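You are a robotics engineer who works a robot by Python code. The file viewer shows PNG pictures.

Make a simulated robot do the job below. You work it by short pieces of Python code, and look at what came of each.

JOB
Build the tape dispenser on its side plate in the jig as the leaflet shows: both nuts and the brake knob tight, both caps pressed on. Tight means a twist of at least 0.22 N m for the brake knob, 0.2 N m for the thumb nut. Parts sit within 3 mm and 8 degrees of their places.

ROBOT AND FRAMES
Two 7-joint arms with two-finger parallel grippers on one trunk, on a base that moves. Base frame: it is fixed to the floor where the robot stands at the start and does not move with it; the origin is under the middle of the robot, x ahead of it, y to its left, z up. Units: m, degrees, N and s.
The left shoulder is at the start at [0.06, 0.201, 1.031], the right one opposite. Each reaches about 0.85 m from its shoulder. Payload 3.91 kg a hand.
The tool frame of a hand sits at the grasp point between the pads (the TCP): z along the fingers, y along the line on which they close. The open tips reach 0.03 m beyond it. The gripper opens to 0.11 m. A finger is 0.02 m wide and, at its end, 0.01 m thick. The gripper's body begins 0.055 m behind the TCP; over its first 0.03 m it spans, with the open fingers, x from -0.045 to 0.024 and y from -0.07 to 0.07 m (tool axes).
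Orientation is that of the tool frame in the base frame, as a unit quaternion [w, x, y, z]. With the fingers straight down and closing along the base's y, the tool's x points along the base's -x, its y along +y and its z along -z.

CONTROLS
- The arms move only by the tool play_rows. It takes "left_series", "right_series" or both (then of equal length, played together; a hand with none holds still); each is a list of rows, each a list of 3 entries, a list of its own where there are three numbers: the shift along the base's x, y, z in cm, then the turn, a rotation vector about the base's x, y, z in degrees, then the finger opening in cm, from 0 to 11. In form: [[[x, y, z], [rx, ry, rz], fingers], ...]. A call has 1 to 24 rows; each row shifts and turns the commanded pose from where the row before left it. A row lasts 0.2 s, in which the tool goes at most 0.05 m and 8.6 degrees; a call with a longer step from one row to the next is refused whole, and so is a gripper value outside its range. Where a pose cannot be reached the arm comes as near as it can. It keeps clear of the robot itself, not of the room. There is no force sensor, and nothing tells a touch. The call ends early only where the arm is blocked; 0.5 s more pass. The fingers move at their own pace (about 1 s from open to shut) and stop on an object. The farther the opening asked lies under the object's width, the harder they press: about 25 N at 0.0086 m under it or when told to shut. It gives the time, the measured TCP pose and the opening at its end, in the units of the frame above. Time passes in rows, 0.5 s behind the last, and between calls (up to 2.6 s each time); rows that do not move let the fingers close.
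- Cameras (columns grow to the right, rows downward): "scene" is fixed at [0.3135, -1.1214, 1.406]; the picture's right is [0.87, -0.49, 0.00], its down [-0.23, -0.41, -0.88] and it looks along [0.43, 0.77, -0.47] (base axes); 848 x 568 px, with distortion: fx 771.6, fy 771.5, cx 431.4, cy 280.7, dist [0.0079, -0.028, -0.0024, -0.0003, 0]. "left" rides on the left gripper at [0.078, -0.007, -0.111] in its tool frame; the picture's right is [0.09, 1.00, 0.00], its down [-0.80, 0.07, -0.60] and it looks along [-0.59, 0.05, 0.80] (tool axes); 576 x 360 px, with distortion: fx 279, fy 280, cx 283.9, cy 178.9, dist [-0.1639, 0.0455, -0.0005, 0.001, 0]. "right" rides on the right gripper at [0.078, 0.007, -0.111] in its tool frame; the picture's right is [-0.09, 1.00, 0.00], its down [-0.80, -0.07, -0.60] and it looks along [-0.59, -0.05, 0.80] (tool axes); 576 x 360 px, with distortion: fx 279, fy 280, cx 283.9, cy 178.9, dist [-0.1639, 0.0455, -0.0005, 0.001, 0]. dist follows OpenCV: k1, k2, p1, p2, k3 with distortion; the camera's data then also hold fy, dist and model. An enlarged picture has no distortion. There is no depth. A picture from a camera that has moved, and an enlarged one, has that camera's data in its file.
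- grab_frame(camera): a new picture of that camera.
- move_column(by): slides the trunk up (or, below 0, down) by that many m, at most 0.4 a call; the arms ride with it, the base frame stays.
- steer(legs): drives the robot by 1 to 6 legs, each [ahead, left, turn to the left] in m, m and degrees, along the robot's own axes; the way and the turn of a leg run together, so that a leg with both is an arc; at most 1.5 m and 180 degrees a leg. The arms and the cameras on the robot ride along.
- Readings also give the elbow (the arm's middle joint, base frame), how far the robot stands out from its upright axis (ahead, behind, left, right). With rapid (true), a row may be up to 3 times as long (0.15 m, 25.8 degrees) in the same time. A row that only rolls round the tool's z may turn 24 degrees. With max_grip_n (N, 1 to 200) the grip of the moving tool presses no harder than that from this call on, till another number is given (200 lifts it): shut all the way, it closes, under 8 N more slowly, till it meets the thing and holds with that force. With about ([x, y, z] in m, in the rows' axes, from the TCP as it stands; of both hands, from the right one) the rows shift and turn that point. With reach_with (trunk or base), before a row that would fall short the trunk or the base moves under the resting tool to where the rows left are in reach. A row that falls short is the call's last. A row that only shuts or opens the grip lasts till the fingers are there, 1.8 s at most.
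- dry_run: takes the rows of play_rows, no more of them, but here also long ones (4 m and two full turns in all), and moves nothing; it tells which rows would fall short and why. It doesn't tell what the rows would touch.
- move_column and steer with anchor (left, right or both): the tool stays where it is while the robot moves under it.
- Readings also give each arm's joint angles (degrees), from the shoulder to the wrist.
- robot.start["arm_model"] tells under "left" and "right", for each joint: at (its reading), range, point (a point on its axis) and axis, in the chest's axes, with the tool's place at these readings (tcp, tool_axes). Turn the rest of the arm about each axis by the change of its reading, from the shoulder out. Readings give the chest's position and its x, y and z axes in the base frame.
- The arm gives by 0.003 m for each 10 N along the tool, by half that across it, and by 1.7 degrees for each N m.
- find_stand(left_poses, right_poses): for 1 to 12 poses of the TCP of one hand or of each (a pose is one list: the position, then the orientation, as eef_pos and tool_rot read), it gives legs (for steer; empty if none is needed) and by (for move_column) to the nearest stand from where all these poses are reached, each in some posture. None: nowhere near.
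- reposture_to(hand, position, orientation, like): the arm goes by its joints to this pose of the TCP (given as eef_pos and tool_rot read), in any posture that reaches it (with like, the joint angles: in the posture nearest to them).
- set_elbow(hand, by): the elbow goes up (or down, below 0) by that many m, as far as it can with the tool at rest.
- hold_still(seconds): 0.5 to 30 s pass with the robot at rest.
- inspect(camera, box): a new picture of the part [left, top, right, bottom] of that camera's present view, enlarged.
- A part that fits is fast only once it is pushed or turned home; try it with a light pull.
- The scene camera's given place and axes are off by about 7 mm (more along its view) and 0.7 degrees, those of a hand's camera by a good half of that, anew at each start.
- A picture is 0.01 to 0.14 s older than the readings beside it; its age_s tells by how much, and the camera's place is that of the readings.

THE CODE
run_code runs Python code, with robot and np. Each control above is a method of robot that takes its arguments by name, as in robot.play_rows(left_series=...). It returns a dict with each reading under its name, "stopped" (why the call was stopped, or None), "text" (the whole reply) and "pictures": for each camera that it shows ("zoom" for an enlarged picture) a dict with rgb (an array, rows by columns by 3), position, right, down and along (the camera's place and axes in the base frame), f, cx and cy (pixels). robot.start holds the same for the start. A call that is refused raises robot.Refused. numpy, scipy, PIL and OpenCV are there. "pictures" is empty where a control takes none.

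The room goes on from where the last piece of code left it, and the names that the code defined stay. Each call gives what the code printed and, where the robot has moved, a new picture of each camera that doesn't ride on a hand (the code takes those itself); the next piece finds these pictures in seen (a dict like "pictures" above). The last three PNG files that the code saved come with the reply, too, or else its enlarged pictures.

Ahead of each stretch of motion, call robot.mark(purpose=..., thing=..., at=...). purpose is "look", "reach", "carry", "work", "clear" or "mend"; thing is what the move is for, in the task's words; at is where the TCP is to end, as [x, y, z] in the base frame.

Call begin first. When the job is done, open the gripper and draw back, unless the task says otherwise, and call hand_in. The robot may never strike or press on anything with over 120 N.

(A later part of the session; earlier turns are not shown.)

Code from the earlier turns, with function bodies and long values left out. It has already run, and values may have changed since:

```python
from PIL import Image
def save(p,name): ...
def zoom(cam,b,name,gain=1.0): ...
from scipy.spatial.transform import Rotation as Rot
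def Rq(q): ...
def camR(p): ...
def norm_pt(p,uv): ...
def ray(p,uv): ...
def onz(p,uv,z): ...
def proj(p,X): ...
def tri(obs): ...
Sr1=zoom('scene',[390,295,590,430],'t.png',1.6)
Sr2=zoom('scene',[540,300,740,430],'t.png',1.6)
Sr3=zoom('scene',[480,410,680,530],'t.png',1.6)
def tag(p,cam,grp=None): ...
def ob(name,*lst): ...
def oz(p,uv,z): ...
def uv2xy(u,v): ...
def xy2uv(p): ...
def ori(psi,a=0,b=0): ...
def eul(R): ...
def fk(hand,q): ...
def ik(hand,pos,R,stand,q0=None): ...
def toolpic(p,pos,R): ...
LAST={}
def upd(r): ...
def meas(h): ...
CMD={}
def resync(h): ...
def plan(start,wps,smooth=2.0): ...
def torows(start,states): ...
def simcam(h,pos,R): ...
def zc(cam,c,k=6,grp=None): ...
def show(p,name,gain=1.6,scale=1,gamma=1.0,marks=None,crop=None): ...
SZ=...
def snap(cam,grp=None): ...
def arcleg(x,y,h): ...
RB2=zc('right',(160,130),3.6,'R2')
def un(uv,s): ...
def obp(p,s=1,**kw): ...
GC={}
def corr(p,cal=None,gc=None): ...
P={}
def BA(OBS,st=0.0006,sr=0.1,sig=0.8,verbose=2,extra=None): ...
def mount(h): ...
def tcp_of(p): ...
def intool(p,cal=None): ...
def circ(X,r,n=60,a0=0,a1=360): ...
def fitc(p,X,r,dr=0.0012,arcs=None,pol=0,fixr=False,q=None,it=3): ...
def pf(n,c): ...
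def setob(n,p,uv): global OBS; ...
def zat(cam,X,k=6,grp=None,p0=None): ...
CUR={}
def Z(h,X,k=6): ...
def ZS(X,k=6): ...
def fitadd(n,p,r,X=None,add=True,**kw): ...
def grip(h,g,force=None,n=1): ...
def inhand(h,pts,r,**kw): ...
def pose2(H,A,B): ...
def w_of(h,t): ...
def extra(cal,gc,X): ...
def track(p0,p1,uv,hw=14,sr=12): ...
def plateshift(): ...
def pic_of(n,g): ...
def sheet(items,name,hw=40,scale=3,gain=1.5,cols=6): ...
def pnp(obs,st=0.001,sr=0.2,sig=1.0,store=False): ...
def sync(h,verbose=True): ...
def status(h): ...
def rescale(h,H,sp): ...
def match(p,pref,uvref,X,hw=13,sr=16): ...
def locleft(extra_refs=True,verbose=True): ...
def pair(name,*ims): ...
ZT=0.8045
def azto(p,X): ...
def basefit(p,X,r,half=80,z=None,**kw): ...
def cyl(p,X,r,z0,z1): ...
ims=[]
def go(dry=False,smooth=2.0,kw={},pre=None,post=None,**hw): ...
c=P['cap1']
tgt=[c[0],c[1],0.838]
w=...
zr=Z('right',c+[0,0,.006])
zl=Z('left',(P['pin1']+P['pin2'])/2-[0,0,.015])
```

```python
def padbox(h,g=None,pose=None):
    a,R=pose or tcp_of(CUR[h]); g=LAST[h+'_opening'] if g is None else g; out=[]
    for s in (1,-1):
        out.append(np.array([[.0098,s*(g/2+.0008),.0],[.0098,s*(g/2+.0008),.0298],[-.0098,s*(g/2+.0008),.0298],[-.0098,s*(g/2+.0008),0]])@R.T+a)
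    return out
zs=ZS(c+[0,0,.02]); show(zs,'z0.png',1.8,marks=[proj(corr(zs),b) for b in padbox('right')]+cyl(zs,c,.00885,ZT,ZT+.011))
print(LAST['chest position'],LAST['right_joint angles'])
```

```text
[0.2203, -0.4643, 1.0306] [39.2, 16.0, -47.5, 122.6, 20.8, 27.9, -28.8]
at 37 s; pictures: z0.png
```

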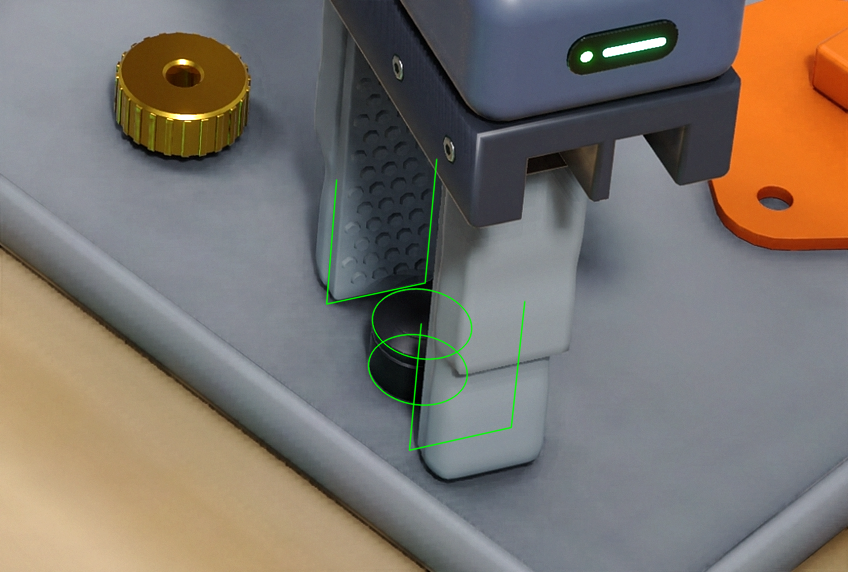

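```python
def tooldir(h): return ori(*CMD[h][3:6])
d=tooldir('right')@np.array([0.0017,0,-0.002])
go(smooth=0,right=[dict(dp=d,g=0.028,n=1)],post=0.005)
p=sync('right'); zr=Z('right',c+[0,0,.006])
cb=basefit(zr,c,0.0088,dr=0.0025,half=60); pf('base',cb)
ct=fitc(zr,cb['X']+[0,0,0.011],0.0087,dr=0.001); pf('top',ct)
zs=ZS(c+[0,0,.02])
pair('z0.png',show(zr,None,1.8,marks=[cb['ring'],ct['ring']]),show(zs,None,1.8,marks=[proj(corr(zs),b) for b in padbox('right')],crop=[200,180,700,540]))
a,R=tcp_of(CUR['right']); print(R.T@(cb['X']-a)*1000,R.T@(ct['X']-a)*1000)
```

```text
R16 cmd [ 0.7103 -0.6295  0.84  ] [-12.2   0.    0. ] | cam-cmd [-0.  -0.6 -1.5] [ 0.19  0.2  -0.14] | read-cmd [ 0.5 -0.8 -1.8] [ 0.3   0.23 -0.02] | g 0.0171 q7 -28.2 t 37.9
base [ 0.7132 -0.6301  0.8045] dia mm 21.76 mad 0.067
top [ 0.712  -0.6303  0.8155] dia mm 18.2 mad 0.165
[-2.9583  0.6645 34.0293] [-1.7195  0.2751 23.0345]
at 38 s; pictures: scene, z0.png
```

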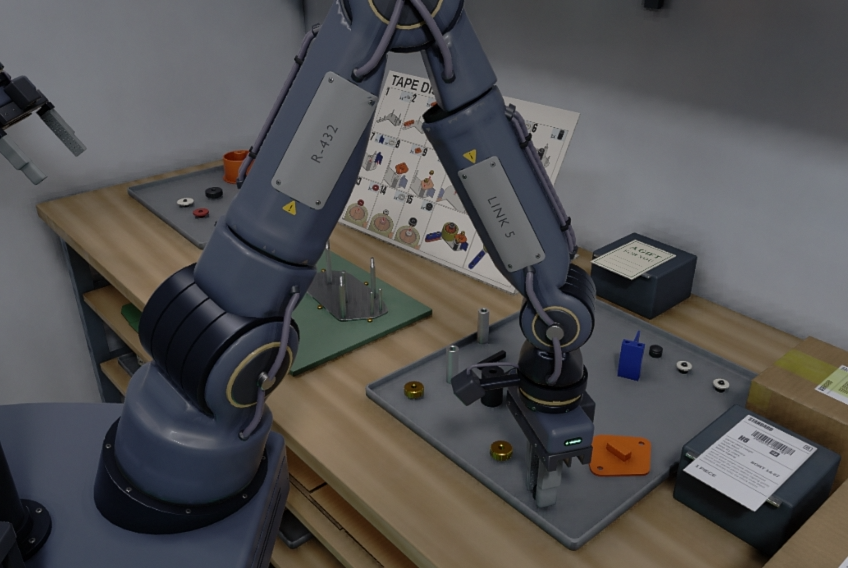

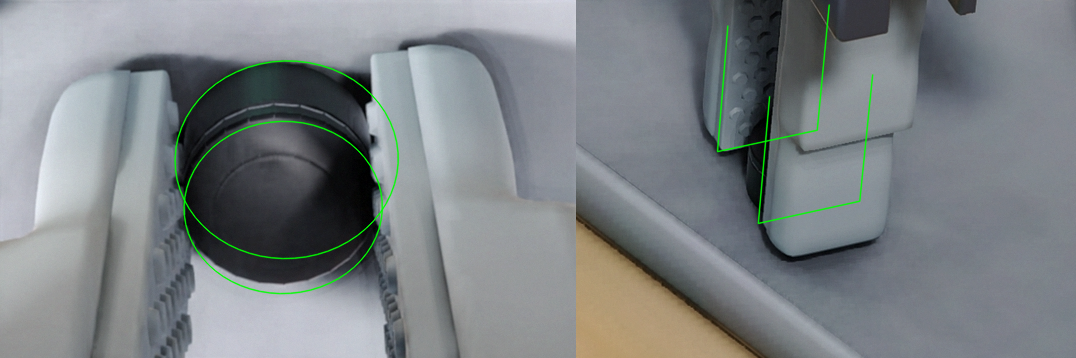

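```python
q=intool(zr)
n_,f_,b_=onz(q,(283,115),0.023),onz(q,(283,283),0.023),onz(q,(286,61),0.034)
print(n_*1000,f_*1000,b_*1000,(n_+f_)/2*1000)
show(zr,'z0.png',2.5,2,crop=[130,30,440,320])
```

```text
[ 7.9555  1.0602 23.    ] [-9.6481 -0.3083 23.    ] [ 7.8634  1.4868 34.    ] [-0.8463  0.3759 23.    ]
at 38 s; pictures: z0.png
```

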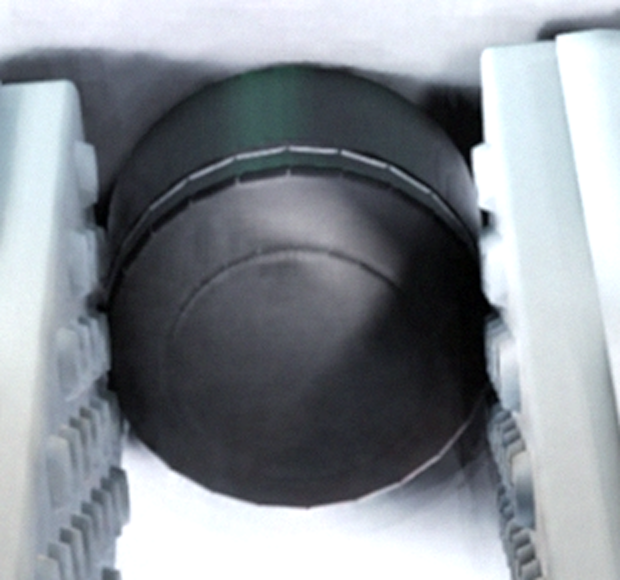

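```python
HC=np.array([-0.0009,0.0,0.034])
def above(X,t,psi,gap): 
    return np.array(X)+[0,0,gap]-ori(psi)@t
tgt=above(P['pin2'],HC,-12.2,0.020); print(tgt)
robot.mark(purpose='carry',thing='first cap',at=above(P['pin2'],HC,-12.2,-0.008).tolist())
go(right=[dict(z=0.89,v=0.03),dict(p=[0.69,-0.56,0.94]),dict(p=[0.595,-0.19,0.95]),dict(p=[tgt[0],tgt[1],0.95]),dict(p=tgt,v=0.014)])
p=sync('right'); sync('left',False)
def look(h,names,hw=45,scale=2,name='z0.png',gain=1.5,Xs={}):
    global IT
    IT=[]
    for n in names:
        X=Xs.get(n,P.get(n)); z=Z(h,X); IT.append((z,proj(corr(z),X)[0],n))
    sheet(IT,name,hw,scale,gain); globals()['ITS']=(hw,scale); print('tile',2*hw*scale,'px; marks at',hw*scale)
def picks(d,store=True,st=0.0008,sr=0.08,sig=1.0,add=True):
    """d: name -> picked position in the sheet (sheet px)"""
    hw,scale=ITS; T=2*hw*scale; obs=[]
    for z,uv,n in IT:
        if n in d:
            x,y=np.round(uv); u=np.array([x,y])-hw+(np.array([d[n][0]%T,d[n][1]%T])+.5)/scale-.5
            obs.append((P[n],z,u))
            if add: setob(n,z,u)
    return pnp(obs,st=st,sr=sr,sig=sig,store=store)
look('right',['pin1','pin2','br2','br3','nut1'])
show(p,'z1.png',1.3)
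```

```text
[ 0.5999 -0.063   0.908 ]
R17 cmd [ 0.5999 -0.063   0.908 ] [-12.2   0.    0. ] | cam-cmd [ 0.4  0.1 -0.7] [ 0.28 -0.02 -0.16] | read-cmd [ 1.3  0.1 -1.2] [ 0.3   0.22 -0.14] | g 0.017 q7 94.4 t 42.4
tile 180 px; marks at 90
at 42 s; pictures: scene, z0.png, z1.png
```

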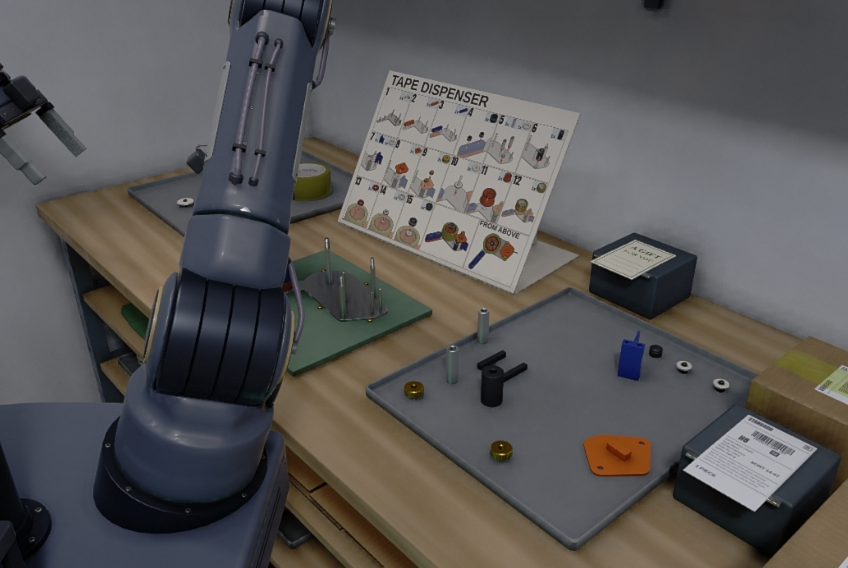

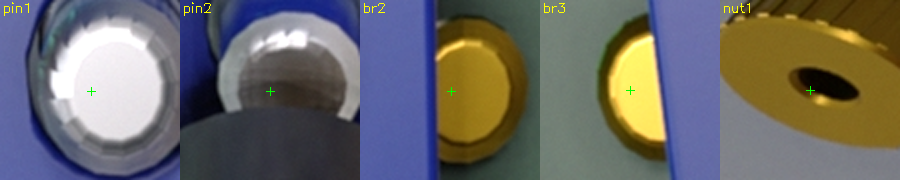

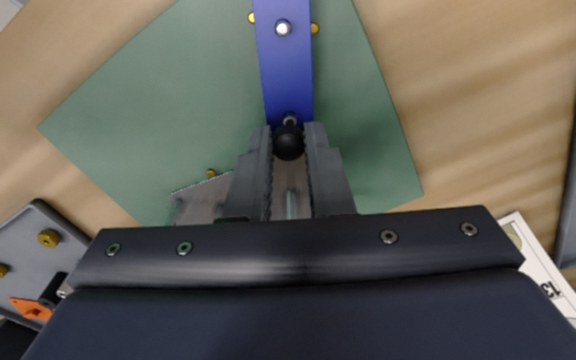

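```python
picks(dict(pin1=(118,91),pin2=(293,94),br2=(471,91),br3=(651,91),nut1=(825,86)))
def real(h):
    p=CUR[h]; a,R=tcp_of(p); g=GC.get(p['grp'],np.zeros(6)); o=corr(p,None,{})['position']
    Rg=Rot.from_rotvec(g[3:]).as_matrix(); return o+g[:3]+Rg@(a-o),Rg@R
def offset(h,t,X):
    a,R=real(h); d=a+R@t-X; print('real-cmd',((a-CMD[h][:3])*1000).round(1),eul(R).round(2),'| part - target mm',(d*1000).round(2)); return d
d=offset('right',HC,P['pin2'])
z=Z('right',w_of('right',HC-[0,0,.006])); q=intool(z)
show(z,'z0.png',2,marks=[proj(q,circ(HC,.0088)),proj(q,circ(HC-[0,0,.011],.0088))])
```

```text
R17 shift mm [-0.42 -0.92 -0.07] rot deg [-0.09 -0.01 -0.  ] sd [0.22 0.15 0.28] [0.05 0.07 0.03] res [-0.7  0.6  0.2 -0.9  0.4  0.4  0.2 -0.4 -0.2  0.5]
real-cmd [-0.  -1.  -0.7] [-11.96  -0.05  -0.25] | part - target mm [-0.02 -1.15 19.27]
at 42 s; pictures: z0.png
```

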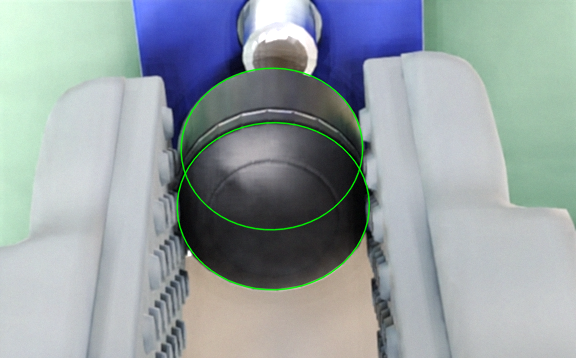

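```python
robot.mark(purpose='work',thing='first cap',at=above(P['pin2'],HC,-12.2,-0.008).tolist())
zseat=CMD['right'][2]-d[2]-0.0081; print('cmd z when seated',zseat)
go(smooth=1.0,right=[dict(dp=[-d[0],-d[1],-0.014],v=0.006),dict(z=zseat-0.003,v=0.003)])
p=sync('right'); sync('left',False)
z=Z('right',w_of('right',HC-[0,0,.006])); q=intool(z); zl=Z('left',(P['pin1']+P['pin2'])/2-[0,0,.015])
pair('z0.png',show(z,None,2,marks=[proj(q,circ(HC,.0088)),proj(q,circ(HC-[0,0,.011],.0088))]),show(zl,None,2.2))
look('right',['pin1','br2','br3'],name='z1.png')
```

```text
cmd z when seated 0.8805922786385629
R18 cmd [ 0.5999 -0.0619  0.8776] [-12.2   0.    0. ] | cam-cmd [ 0.3 -1.   2.3] [0.2  0.02 0.31] | read-cmd [ 1.3 -0.7  2.1] [0.3  0.15 0.33] | g 0.017 q7 95.2 t 44.5
tile 180 px; marks at 90
at 45 s; pictures: scene, z0.png, z1.png
```

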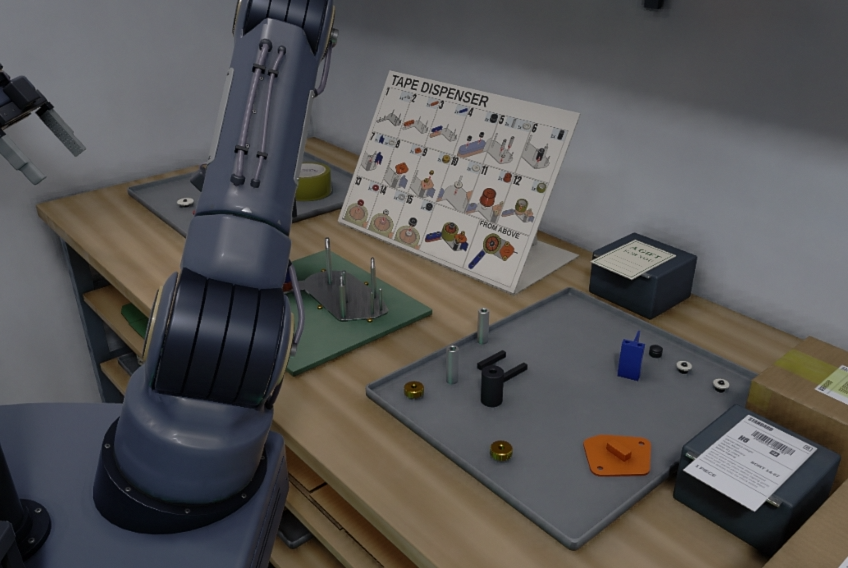

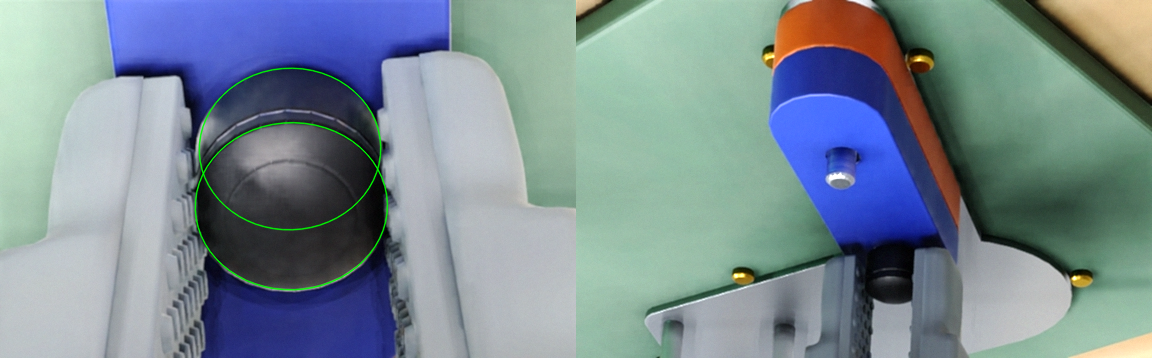

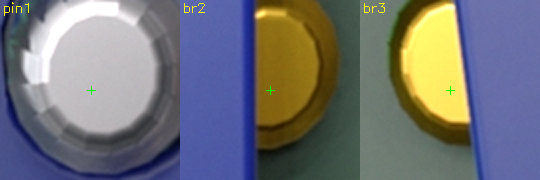

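```python
zl0=zc('left',(280,125),6,CUR['left']['grp']); z0=z
go(smooth=0,right=[dict(z=zseat-0.007,n=2),dict(n=2),dict(z=zseat+0.0012,n=3)])
p=sync('right'); sync('left',False)
zl=zc('left',(280,125),6,CUR['left']['grp']); z=Z('right',w_of('right',HC-[0,0,.006])); q=intool(z)
pair('z0.png',show(z,None,2,marks=[proj(q,circ(HC,.0088))]),show(zl0,None,2.2),show(zl,None,2.2))
for n in ['pin1','br2','br1','br4','cL']:
    uv=proj(corr(zl0),P[n])[0]
    try: print(n,track(zl0,zl,uv))
    except Exception as e: print(n,'-')
print('cap',track(zl0,zl,proj(corr(zl0),P['pin2'])[0],hw=20))
```

```text
R19 cmd [ 0.5999 -0.0619  0.8818] [-12.2   0.    0. ] | cam-cmd [ 0.6 -0.8 -1.9] [ 0.16  0.2  -0.27] | read-cmd [ 1.6  0.4 -3.4] [ 0.3   0.22 -0.14] | g 0.017 q7 95.2 t 46.1
pin1 (array([-0.3 ,  0.78]), 0.99)
br2 (array([-1.33,  0.59]), 0.94)
br1 (array([-1.16,  0.63]), 0.98)
br4 (array([-1.72,  0.67]), 0.97)
cL (array([-0.63,  0.62]), 0.99)
cap (array([-1.26, -2.02]), 0.96)
at 46 s; pictures: scene, z0.png
```

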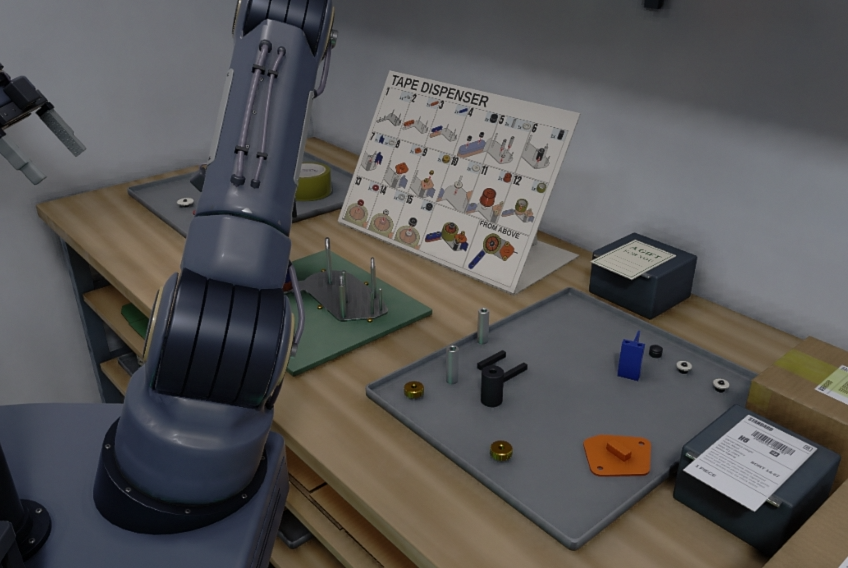

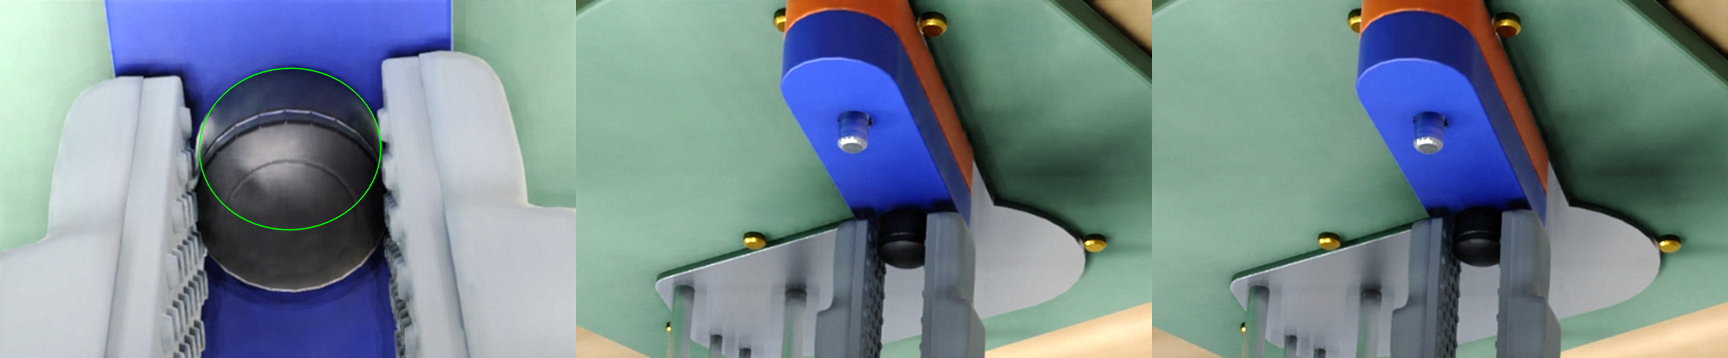

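```python
c=P['cap2']; tgt=[c[0],c[1],0.840]
robot.mark(purpose='reach',thing='second cap',at=tgt)
w=[dict(z=0.93,v=0.035),dict(p=[0.63,-0.11,0.955]),dict(p=[c[0]-0.03,c[1]+0.02,0.945]),dict(p=[c[0],c[1],0.90]),dict(p=tgt,v=0.016)]
go(dry=True,pre=0.036,right=w); go(pre=0.036,right=w)
p=sync('right'); sync('left',False)
zr=Z('right',c+[0,0,.006]); zl=zc('left',(280,125),6,CUR['left']['grp']); zs=ZS(c+[0,0,.02])
pair('z0.png',show(zr,None,1.8,marks=cyl(zr,c,.0088,ZT,ZT+.011)),show(zl,None,2.2),show(zs,None,1.8,marks=[proj(corr(zs),b) for b in padbox('right')],crop=[200,120,700,480]))
```

```text
23 rows; every row is in reach
R20 cmd [ 1.0141 -0.4805  0.84  ] [-12.2   0.    0. ] | cam-cmd [1.4 0.3 0.8] [ 0.08 -0.01 -0.01] | read-cmd [ 2.7  0.9 -0. ] [ 0.17  0.11 -0.01] | g 0.0357 q7 17.3 t 52.3
at 52 s; pictures: scene, z0.png
```

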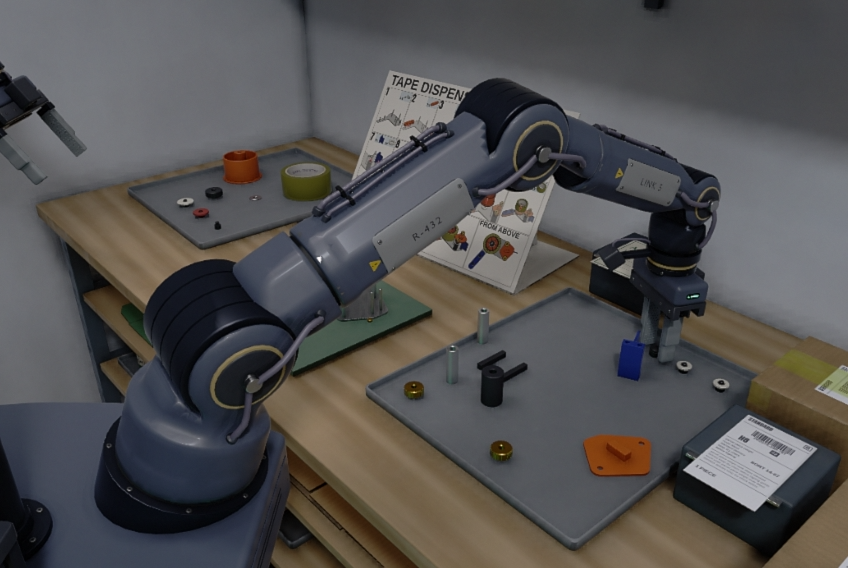

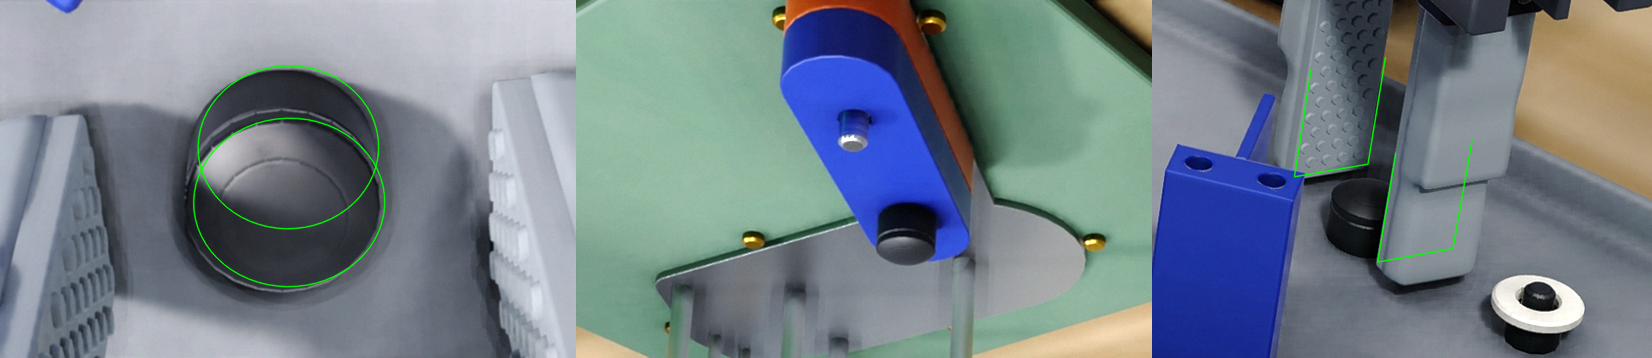

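```python
go(smooth=0,right=[dict(dp=[-0.0008,0,-0.0025],g=0.028,n=1)],post=0.005)
p=sync('right'); zr=Z('right',c+[0,0,.006]); q=intool(zr)
a,R=tcp_of(CUR['right']); zb=(a[2]+meas('right')[0][2]+0.0006)/2-ZT; print('zb',zb)
def capfit(zr,zb):
    q=intool(zr); t=fitc(zr,[0,0,zb-0.011],0.0088,dr=0.002,q=q,fixr=True,arcs=[(135,225)]); b=fitc(zr,[0,0,zb],0.0088,dr=0.002,q=q,fixr=True,arcs=[(-40,40)]); pf('top',t); pf('base',b); return t,b
t,b=capfit(zr,zb); show(zr,'z0.png',2.2,1.5,marks=[t['ring'],b['ring']])
```

```text
R21 cmd [ 1.0133 -0.4805  0.8375] [-12.2   0.    0. ] | cam-cmd [0.3 0.2 0.2] [0.08 0.15 0.1 ] | read-cmd [ 1.3 -0.3 -0. ] [ 0.17  0.11 -0.01] | g 0.0166 q7 17.2 t 53.0
zb 0.03339456381904171
top [0.0007 0.     0.0224] dia mm 17.6 mad 0.044
base [0.0009 0.0001 0.0334] dia mm 17.6 mad 0.03
at 53 s; pictures: scene, z0.png
```

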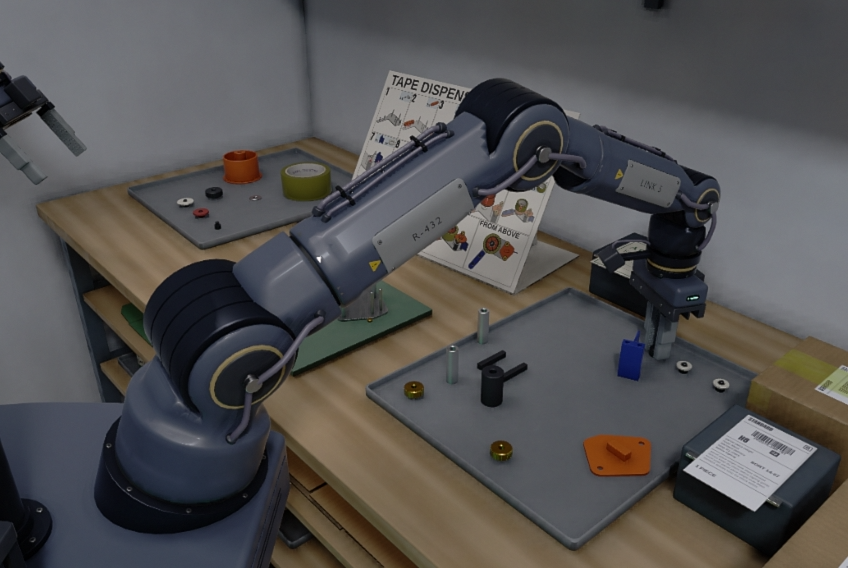

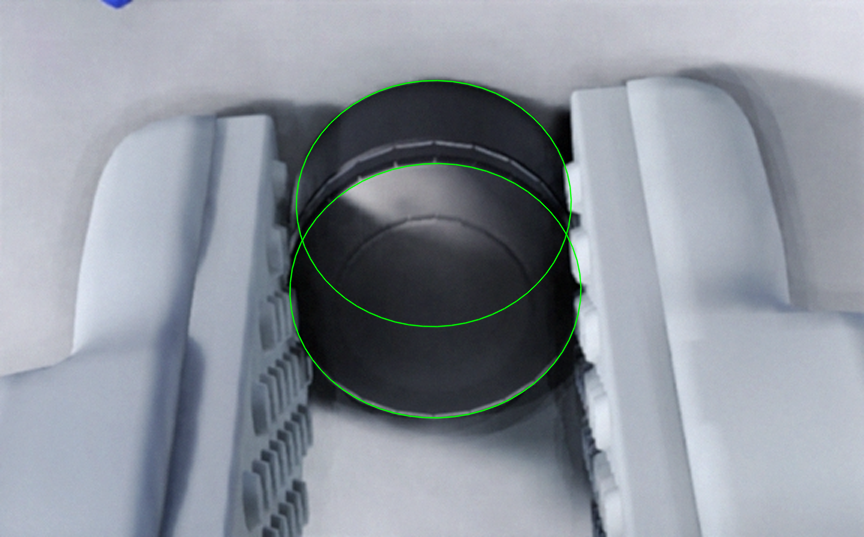

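```python
HC=np.array([0.0008,0.0,0.0334])
tgt=above(P['pin1'],HC,-12.2,0.021); print(tgt)
robot.mark(purpose='carry',thing='second cap',at=above(P['pin1'],HC,-12.2,-0.008).tolist())
go(right=[dict(z=0.92,v=0.035),dict(p=[0.97,-0.44,0.955]),dict(p=[tgt[0],tgt[1],0.955]),dict(p=tgt,v=0.014)])
p=sync('right'); sync('left',False)
look('right',['pin1','br2','br3','br4','nut1'])
```

```text
[ 0.5476 -0.0514  0.9084]
R22 cmd [ 0.5476 -0.0514  0.9084] [-12.2   0.    0. ] | cam-cmd [ 1.4  1.4 -1.4] [0.16 0.09 0.  ] | read-cmd [ 0.2 -1.  -1.3] [ 0.17  0.11 -0.01] | g 0.0166 q7 102.1 t 58.7
tile 180 px; marks at 90
at 59 s; pictures: scene, z0.png
```

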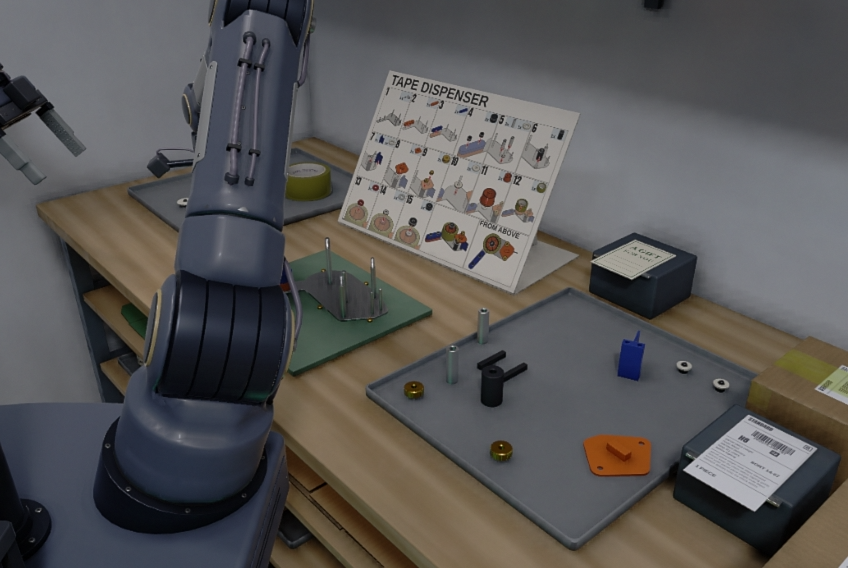

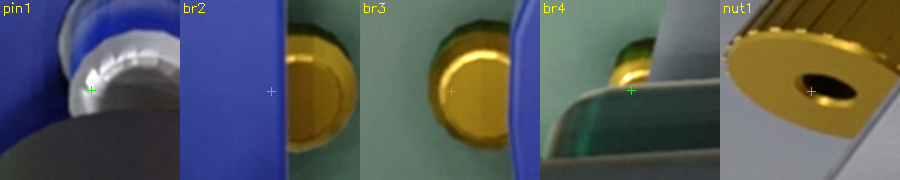

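```python
picks(dict(pin1=(139,105),br2=(305,100),br3=(477,100),nut1=(826,90)))
d=offset('right',HC,P['pin1'])
assert np.abs(d[:2]).max()<0.003
robot.mark(purpose='work',thing='second cap',at=above(P['pin1'],HC,-12.2,-0.008).tolist())
zseat=CMD['right'][2]-d[2]-0.0081; print('cmd z when seated',zseat)
go(smooth=1.0,right=[dict(dp=[-d[0],-d[1],-0.014],v=0.006),dict(z=zseat-0.0075,v=0.003),dict(n=1)])
p=sync('right'); sync('left',False)
zl0=zc('left',(280,125),6,CUR['left']['grp']); z=Z('right',w_of('right',HC-[0,0,.006])); q=intool(z)
pair('z0.png',show(z,None,2,marks=[proj(q,circ(HC,.0088)),proj(q,circ(HC-[0,0,.011],.0088))]),show(zl0,None,2.2))
```

```text
R22 shift mm [-1.28 -1.78 -0.86] rot deg [-0.08 -0.08  0.04] sd [0.26 0.18 0.41] [0.06 0.07 0.04] res [-3.5 -0.9 -0.1  0.4  3.8  0.  -0.   1.2]
real-cmd [ 0.3 -0.4 -2.2] [-12.03   0.    -0.06] | part - target mm [ 0.29 -0.47 18.85]
cmd z when seated 0.881440491926219
R23 cmd [ 0.5473 -0.0509  0.8739] [-12.2   0.    0. ] | cam-cmd [-0.4 -0.3  6.4] [0.11 0.1  0.09] | read-cmd [ 0.6 -1.1  4.5] [0.3  0.13 0.1 ] | g 0.0166 q7 102.2 t 61.2
at 61 s; pictures: scene, z0.png
```

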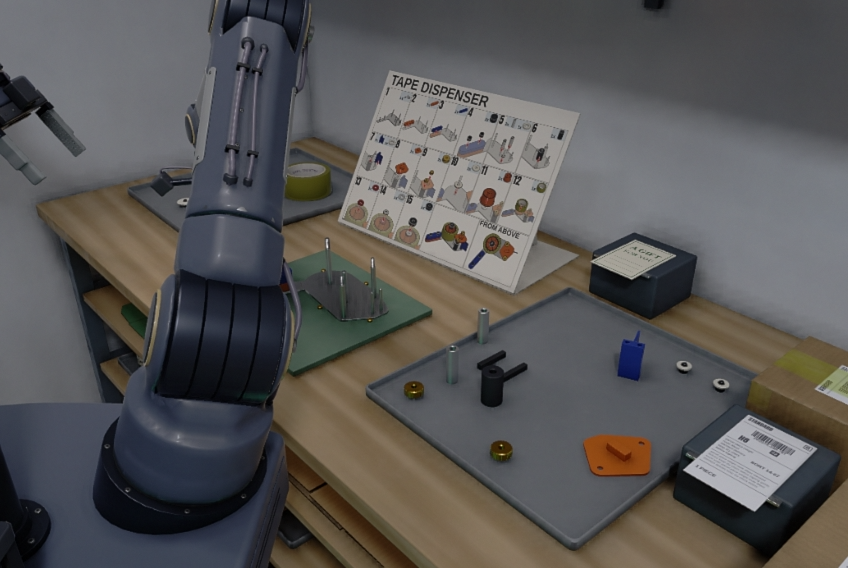

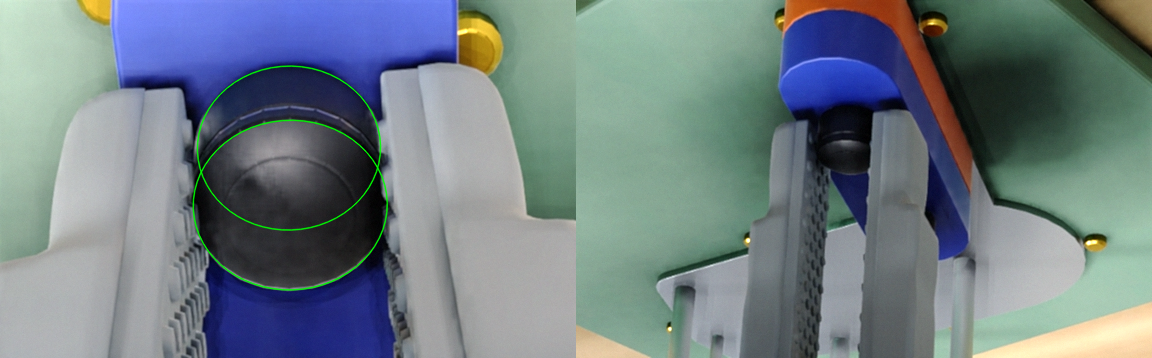

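```python
go(smooth=0,right=[dict(z=0.8832,n=3)])
p=sync('right'); sync('left',False)
zl=zc('left',(280,125),6,CUR['left']['grp']); z=Z('right',w_of('right',HC-[0,0,.006])); q=intool(z)
pair('z0.png',show(z,None,2,marks=[proj(q,circ(HC,.0088))]),show(zl,None,2.2))
for n,uv in dict(cap=(268,145),blue_end=(250,62),br2=(357,25),br1=(519,243),cL=(420,203)).items(): print(n,track(zl0,zl,uv,hw=12))
```

```text
R24 cmd [ 0.5473 -0.0509  0.8832] [-12.2   0.    0. ] | cam-cmd [ 1.3 -0.9 -1.4] [ 0.13  0.14 -0.11] | read-cmd [ 1.7  0.  -2.7] [ 0.3   0.23 -0.02] | g 0.0166 q7 102.1 t 62.1
cap (array([-3.5 ,  4.93]), 0.98)
blue_end (array([-3.  ,  4.95]), 0.99)
br2 (array([-3.01,  0.88]), 0.98)
br1 (array([-2.51,  0.87]), 0.98)
cL (array([-2.33,  1.95]), 0.98)
at 62 s; pictures: scene, z0.png
```

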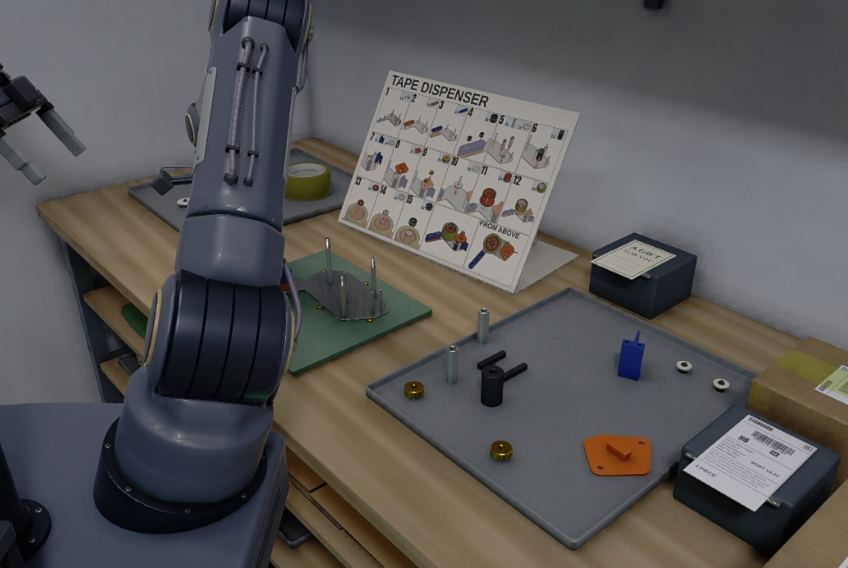

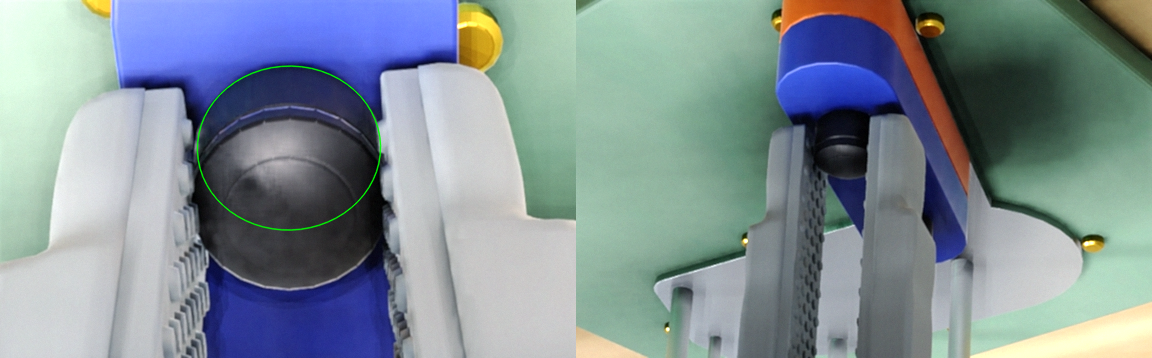

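```python
c2=fitc(SZ['sp'],oz(Sr1,(396,65),0.8567),0.0044,dr=0.001); pf('sp2',c2); P['sp2']=c2['X']; setob('sp2',SZ['sp'],c2['uv'])
pf('sp1 OD',basefit(SZ['sp'],P['sp1'],0.0073,dr=0.0015)); pf('roller OD',basefit(SZ['orange'],P['roller'],0.014,dr=0.002))
robot.mark(purpose='clear',thing='second cap',at=[0.5473,-0.0509,0.93])
go(smooth=0,right=[dict(z=0.8805,n=1)],post=0.034)
c=P['sp2']; tgt=[c[0],c[1],0.8695]
robot.mark(purpose='reach',thing='first spacer',at=tgt)
w=[dict(z=0.93,v=0.035),dict(p=[0.59,-0.10,0.955],psi=0),dict(p=[c[0]-0.02,c[1]+0.02,0.95],psi=45),dict(p=[c[0],c[1],0.92]),dict(p=tgt,v=0.016)]
go(right=w)
p=sync('right'); sync('left',False)
zr=Z('right',c); zl=zc('left',(280,125),6,CUR['left']['grp'])
ct=fitc(zr,c,0.005,dr=0.002); pf('top',ct)
pair('z0.png',show(zr,None,1.5,marks=[ct['ring']]),show(zl,None,2.2)); now=plateshift()
```

```text
sp2 [ 0.8192 -0.3377  0.8567] dia mm 8.51 mad 0.105
sp1 OD [ 0.7333 -0.3996  0.8045] dia mm 16.17 mad 0.072
roller OD [ 0.7557 -0.4616  0.8045] dia mm 26.83 mad 0.083
R25 cmd [ 0.8192 -0.3377  0.8695] [45.  0.  0.] | cam-cmd [ 2.  -0.7  0.7] [-0.26  0.19  0.11] | read-cmd [ 2.7 -1.2 -0.5] [-0.18  0.36  0.03] | g 0.0337 q7 -3.4 t 67.5
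top [ 0.8189 -0.3376  0.8567] dia mm 11.44 mad 0.2
axle [ 9.23 12.  ] 0.15 | near [2.62 0.04] 0.92 | far [2.78 0.05] 0.92 | b2 [ 2.85 -0.08] 0.96 | br5 [ 0.23 -0.24] 0.91 | br6 [0.   0.02] 0.99 | br4 [-0.25 -0.11] 0.96 |
at 67 s; pictures: scene, z0.png
```

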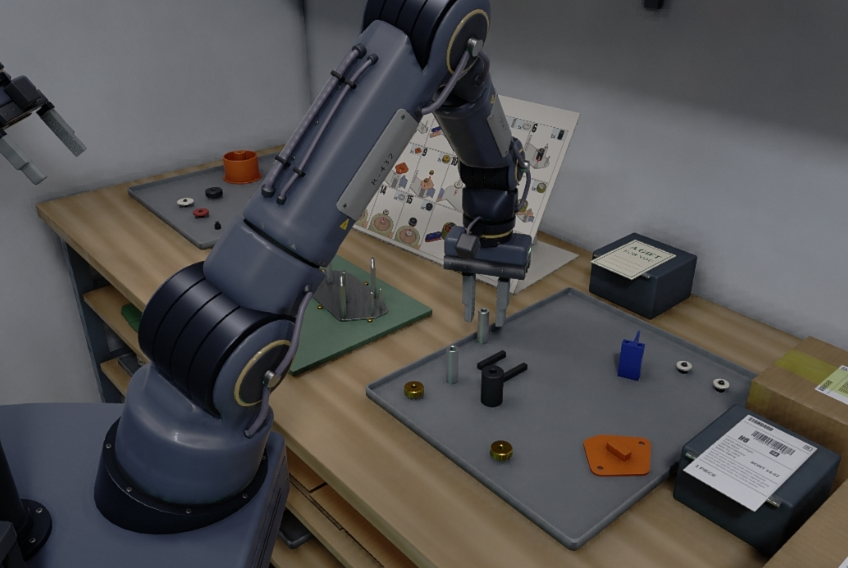

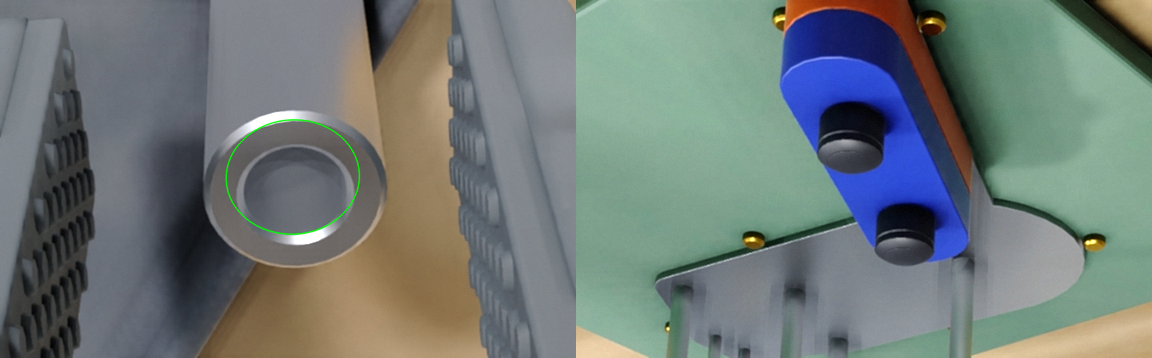

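```python
def zest(h): return (tcp_of(CUR[h])[0][2]+meas(h)[0][2]+0.0006)/2
t=onz(intool(zr),(296,194),zest('right')-0.8567); print(t*1000)
go(smooth=0,right=[dict(dp=tooldir('right')@[t[0]*0.7,t[1],0],g=0.026,n=1)],post=0.004)
p=sync('right'); zr=Z('right',c); q=intool(zr); zt_=zest('right')-0.8567
ct=fitc(zr,[0,0,zt_],0.005,dr=0.0012,q=q); pf('top',ct)
zr2=Z('right',c-[0,0,.045]); q2=intool(zr2)
cb=fitc(zr2,ct['X']+[0,0,0.0522],0.008,dr=0.0015,q=q2,arcs=[(-60,60)],fixr=True); pf('base',cb)
pair('z0.png',show(zr,None,1.5,marks=[ct['ring']]),show(zr2,None,1.5,marks=[cb['ring']]))
```

```text
[-0.4464  2.4342 13.2129]
R26 cmd [ 0.8177 -0.3358  0.8695] [45.  0.  0.] | cam-cmd [ 1.3 -0.3 -0.2] [0.17 0.22 0.  ] | read-cmd [ 1.3 -1.2 -1.1] [0.18 0.42 0.18] | g 0.0146 q7 -3.3 t 68.3
top [-0.0009  0.0001  0.0125] dia mm 9.89 mad 0.059
base [-0.0017 -0.0002  0.0647] dia mm 16.0 mad 0.049
at 68 s; pictures: scene, z0.png
```

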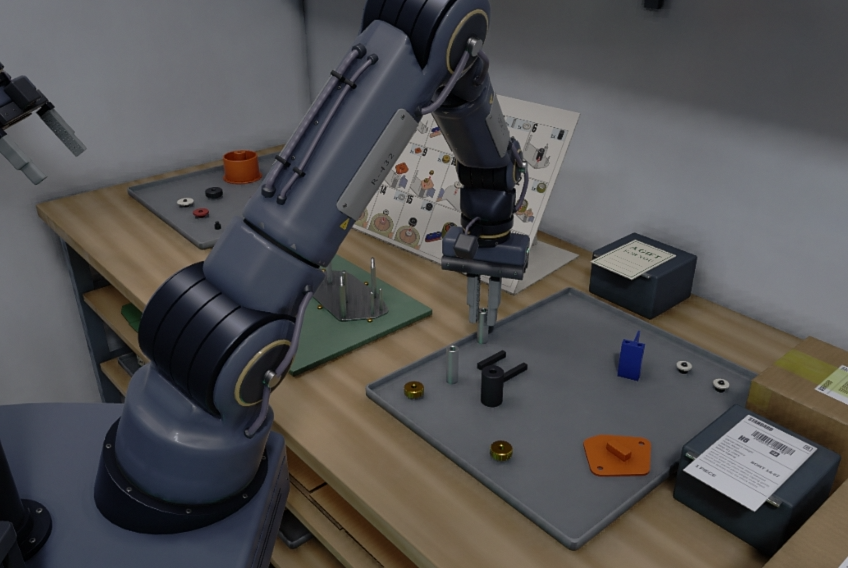

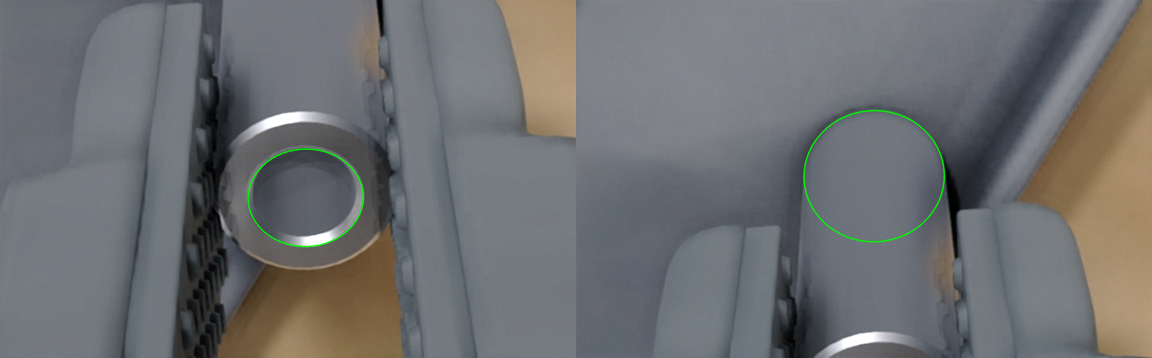

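```python
PS=np.array([0.0006,-0.0002,0])   # plate has shifted in its jig
for n in ['near','far','mid','b1','b2','axle']: P[n+'_0']=P[n].copy(); P[n]=P[n]+PS
HC=np.array([-0.0012,-0.0001,0.0647])
tgt=above(P['far'],HC,45,0.019); print(tgt)
robot.mark(purpose='carry',thing='first spacer',at=[tgt[0],tgt[1],0.881])
go(right=[dict(z=0.93,v=0.03),dict(p=[0.785,-0.27,0.99]),dict(p=[tgt[0],tgt[1],0.998]),dict(p=tgt,v=0.012)])
p=sync('right'); sync('left',False)
look('right',['far','near','b1','b2','mid','br6','br4'],hw=40)
show(p,'z1.png',1.3)
```

```text
[ 0.728  -0.1641  0.9677]
R27 cmd [ 0.728  -0.1641  0.9677] [45.  0.  0.] | cam-cmd [2.1 0.5 0.3] [ 0.19 -0.04  0.04] | read-cmd [-0.6 -0.3 -1.5] [ 0.18  0.15 -0.06] | g 0.0145 q7 22.1 t 71.0
tile 160 px; marks at 80
at 71 s; pictures: scene, z0.png, z1.png
```

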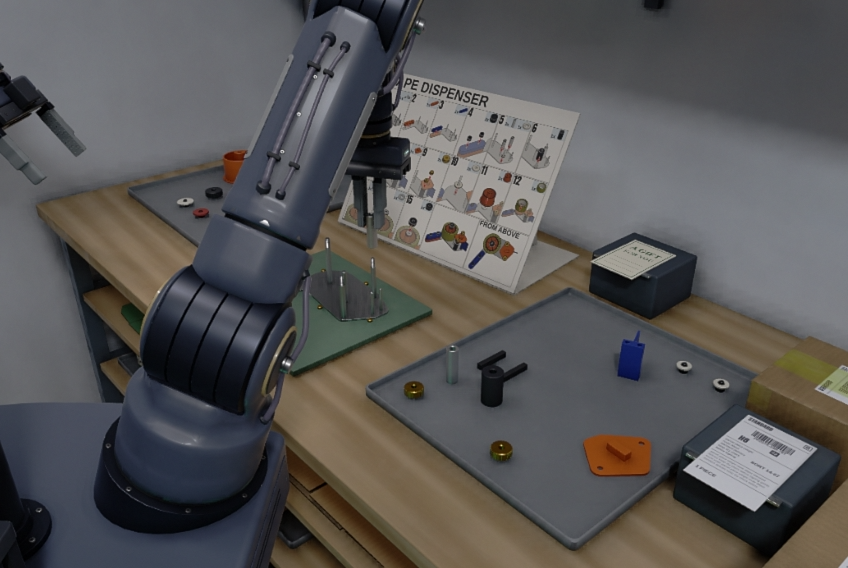

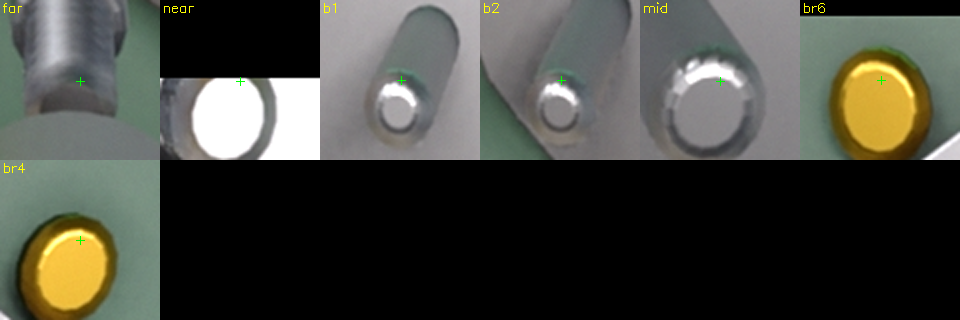

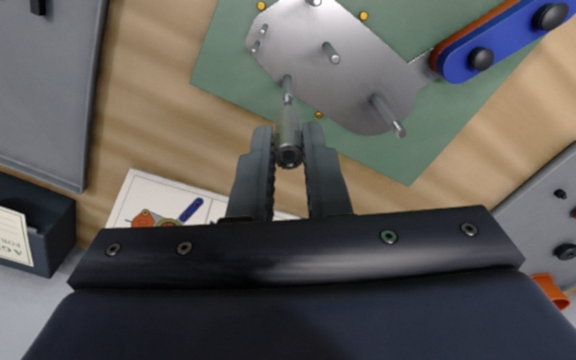

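```python
picks(dict(far=(72,115),near=(228,118),b1=(397,111),b2=(557,110),mid=(712,114),br6=(879,109),br4=(72,273)),add=False)
d=offset('right',HC,P['far'])
def sideviews(h,t,r,hgt,X,name='z0.png',rp=0.003,other='left',gain=2.0):
    a,R=real(h); B=a+R@t; ims=[]
    for z in [ZS((B+X)/2),Z(other,(B+X)/2)]:
        uv=proj(corr(z),(B+X)/2)[0].astype(int)
        ims.append(show(z,None,gain,2,marks=[proj(corr(z),circ(B,r)),proj(corr(z),circ(B+[0,0,hgt],r)),proj(corr(z),circ(X,rp))],crop=[uv[0]-110,uv[1]-110,uv[0]+110,uv[1]+110]))
    Image.fromarray(np.hstack(ims)).save(name)
locleft(); sideviews('right',HC,0.008,0.02,P['far'])
```

```text
R27 shift mm [-1.41 -0.46 -0.48] rot deg [-0.12  0.07  0.07] sd [0.24 0.25 0.27] [0.06 0.06 0.05] res [ 0.2 -1.   1.6  1.5 -0.7  0.2 -0.6  0.1 -0.3 -0.5 -0.9  0.8  0.4 -1.8]
real-cmd [ 0.5 -0.1 -0.3] [45.26  0.09  0.  ] | part - target mm [ 0.45 -0.18 18.65]
skip br2 0.77; skip br3 0.51; L21 shift mm [-1.19 -0.11  0.55] rot deg [ 0.01 -0.   -0.06] sd [0.68 0.64 0.65] [0.06 0.06 0.06] res [ 0.3  0.1 -0.3 -0.1]
at 71 s; pictures: z0.png
```

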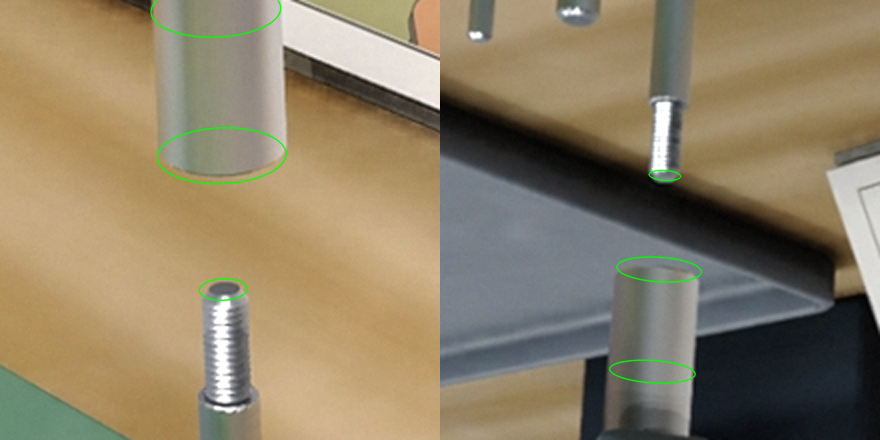

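```python
dz=(P['far'][2]+d[2])-0.8159
go(smooth=1.0,right=[dict(dp=[-0.0003,0.0004,-0.014],v=0.008),dict(dp=[0,0,-0.028],v=0.006),dict(dp=[0,0,-(dz-0.042)+0.0008],v=0.010)])
p=sync('right'); sync('left',False)
zr=Z('right',w_of('right',[0,0,0.0125])); q=intool(zr); zs=zc('scene',(355,282))
pair('z0.png',show(zr,None,1.5,marks=[proj(q,circ([-0.0009,0.0001,0.0125],0.005))]),show(zs,None,1.8,crop=[250,100,750,460]))
```

```text
R28 cmd [ 0.7277 -0.1637  0.8818] [45.  0.  0.] | cam-cmd [-1.1 -0.1 -1.2] [ 0.15 -0.04  0.02] | read-cmd [ 1.5 -1.  -2. ] [ 0.18  0.15 -0.06] | g 0.0145 q7 24.0 t 73.7
at 74 s; pictures: scene, z0.png
```

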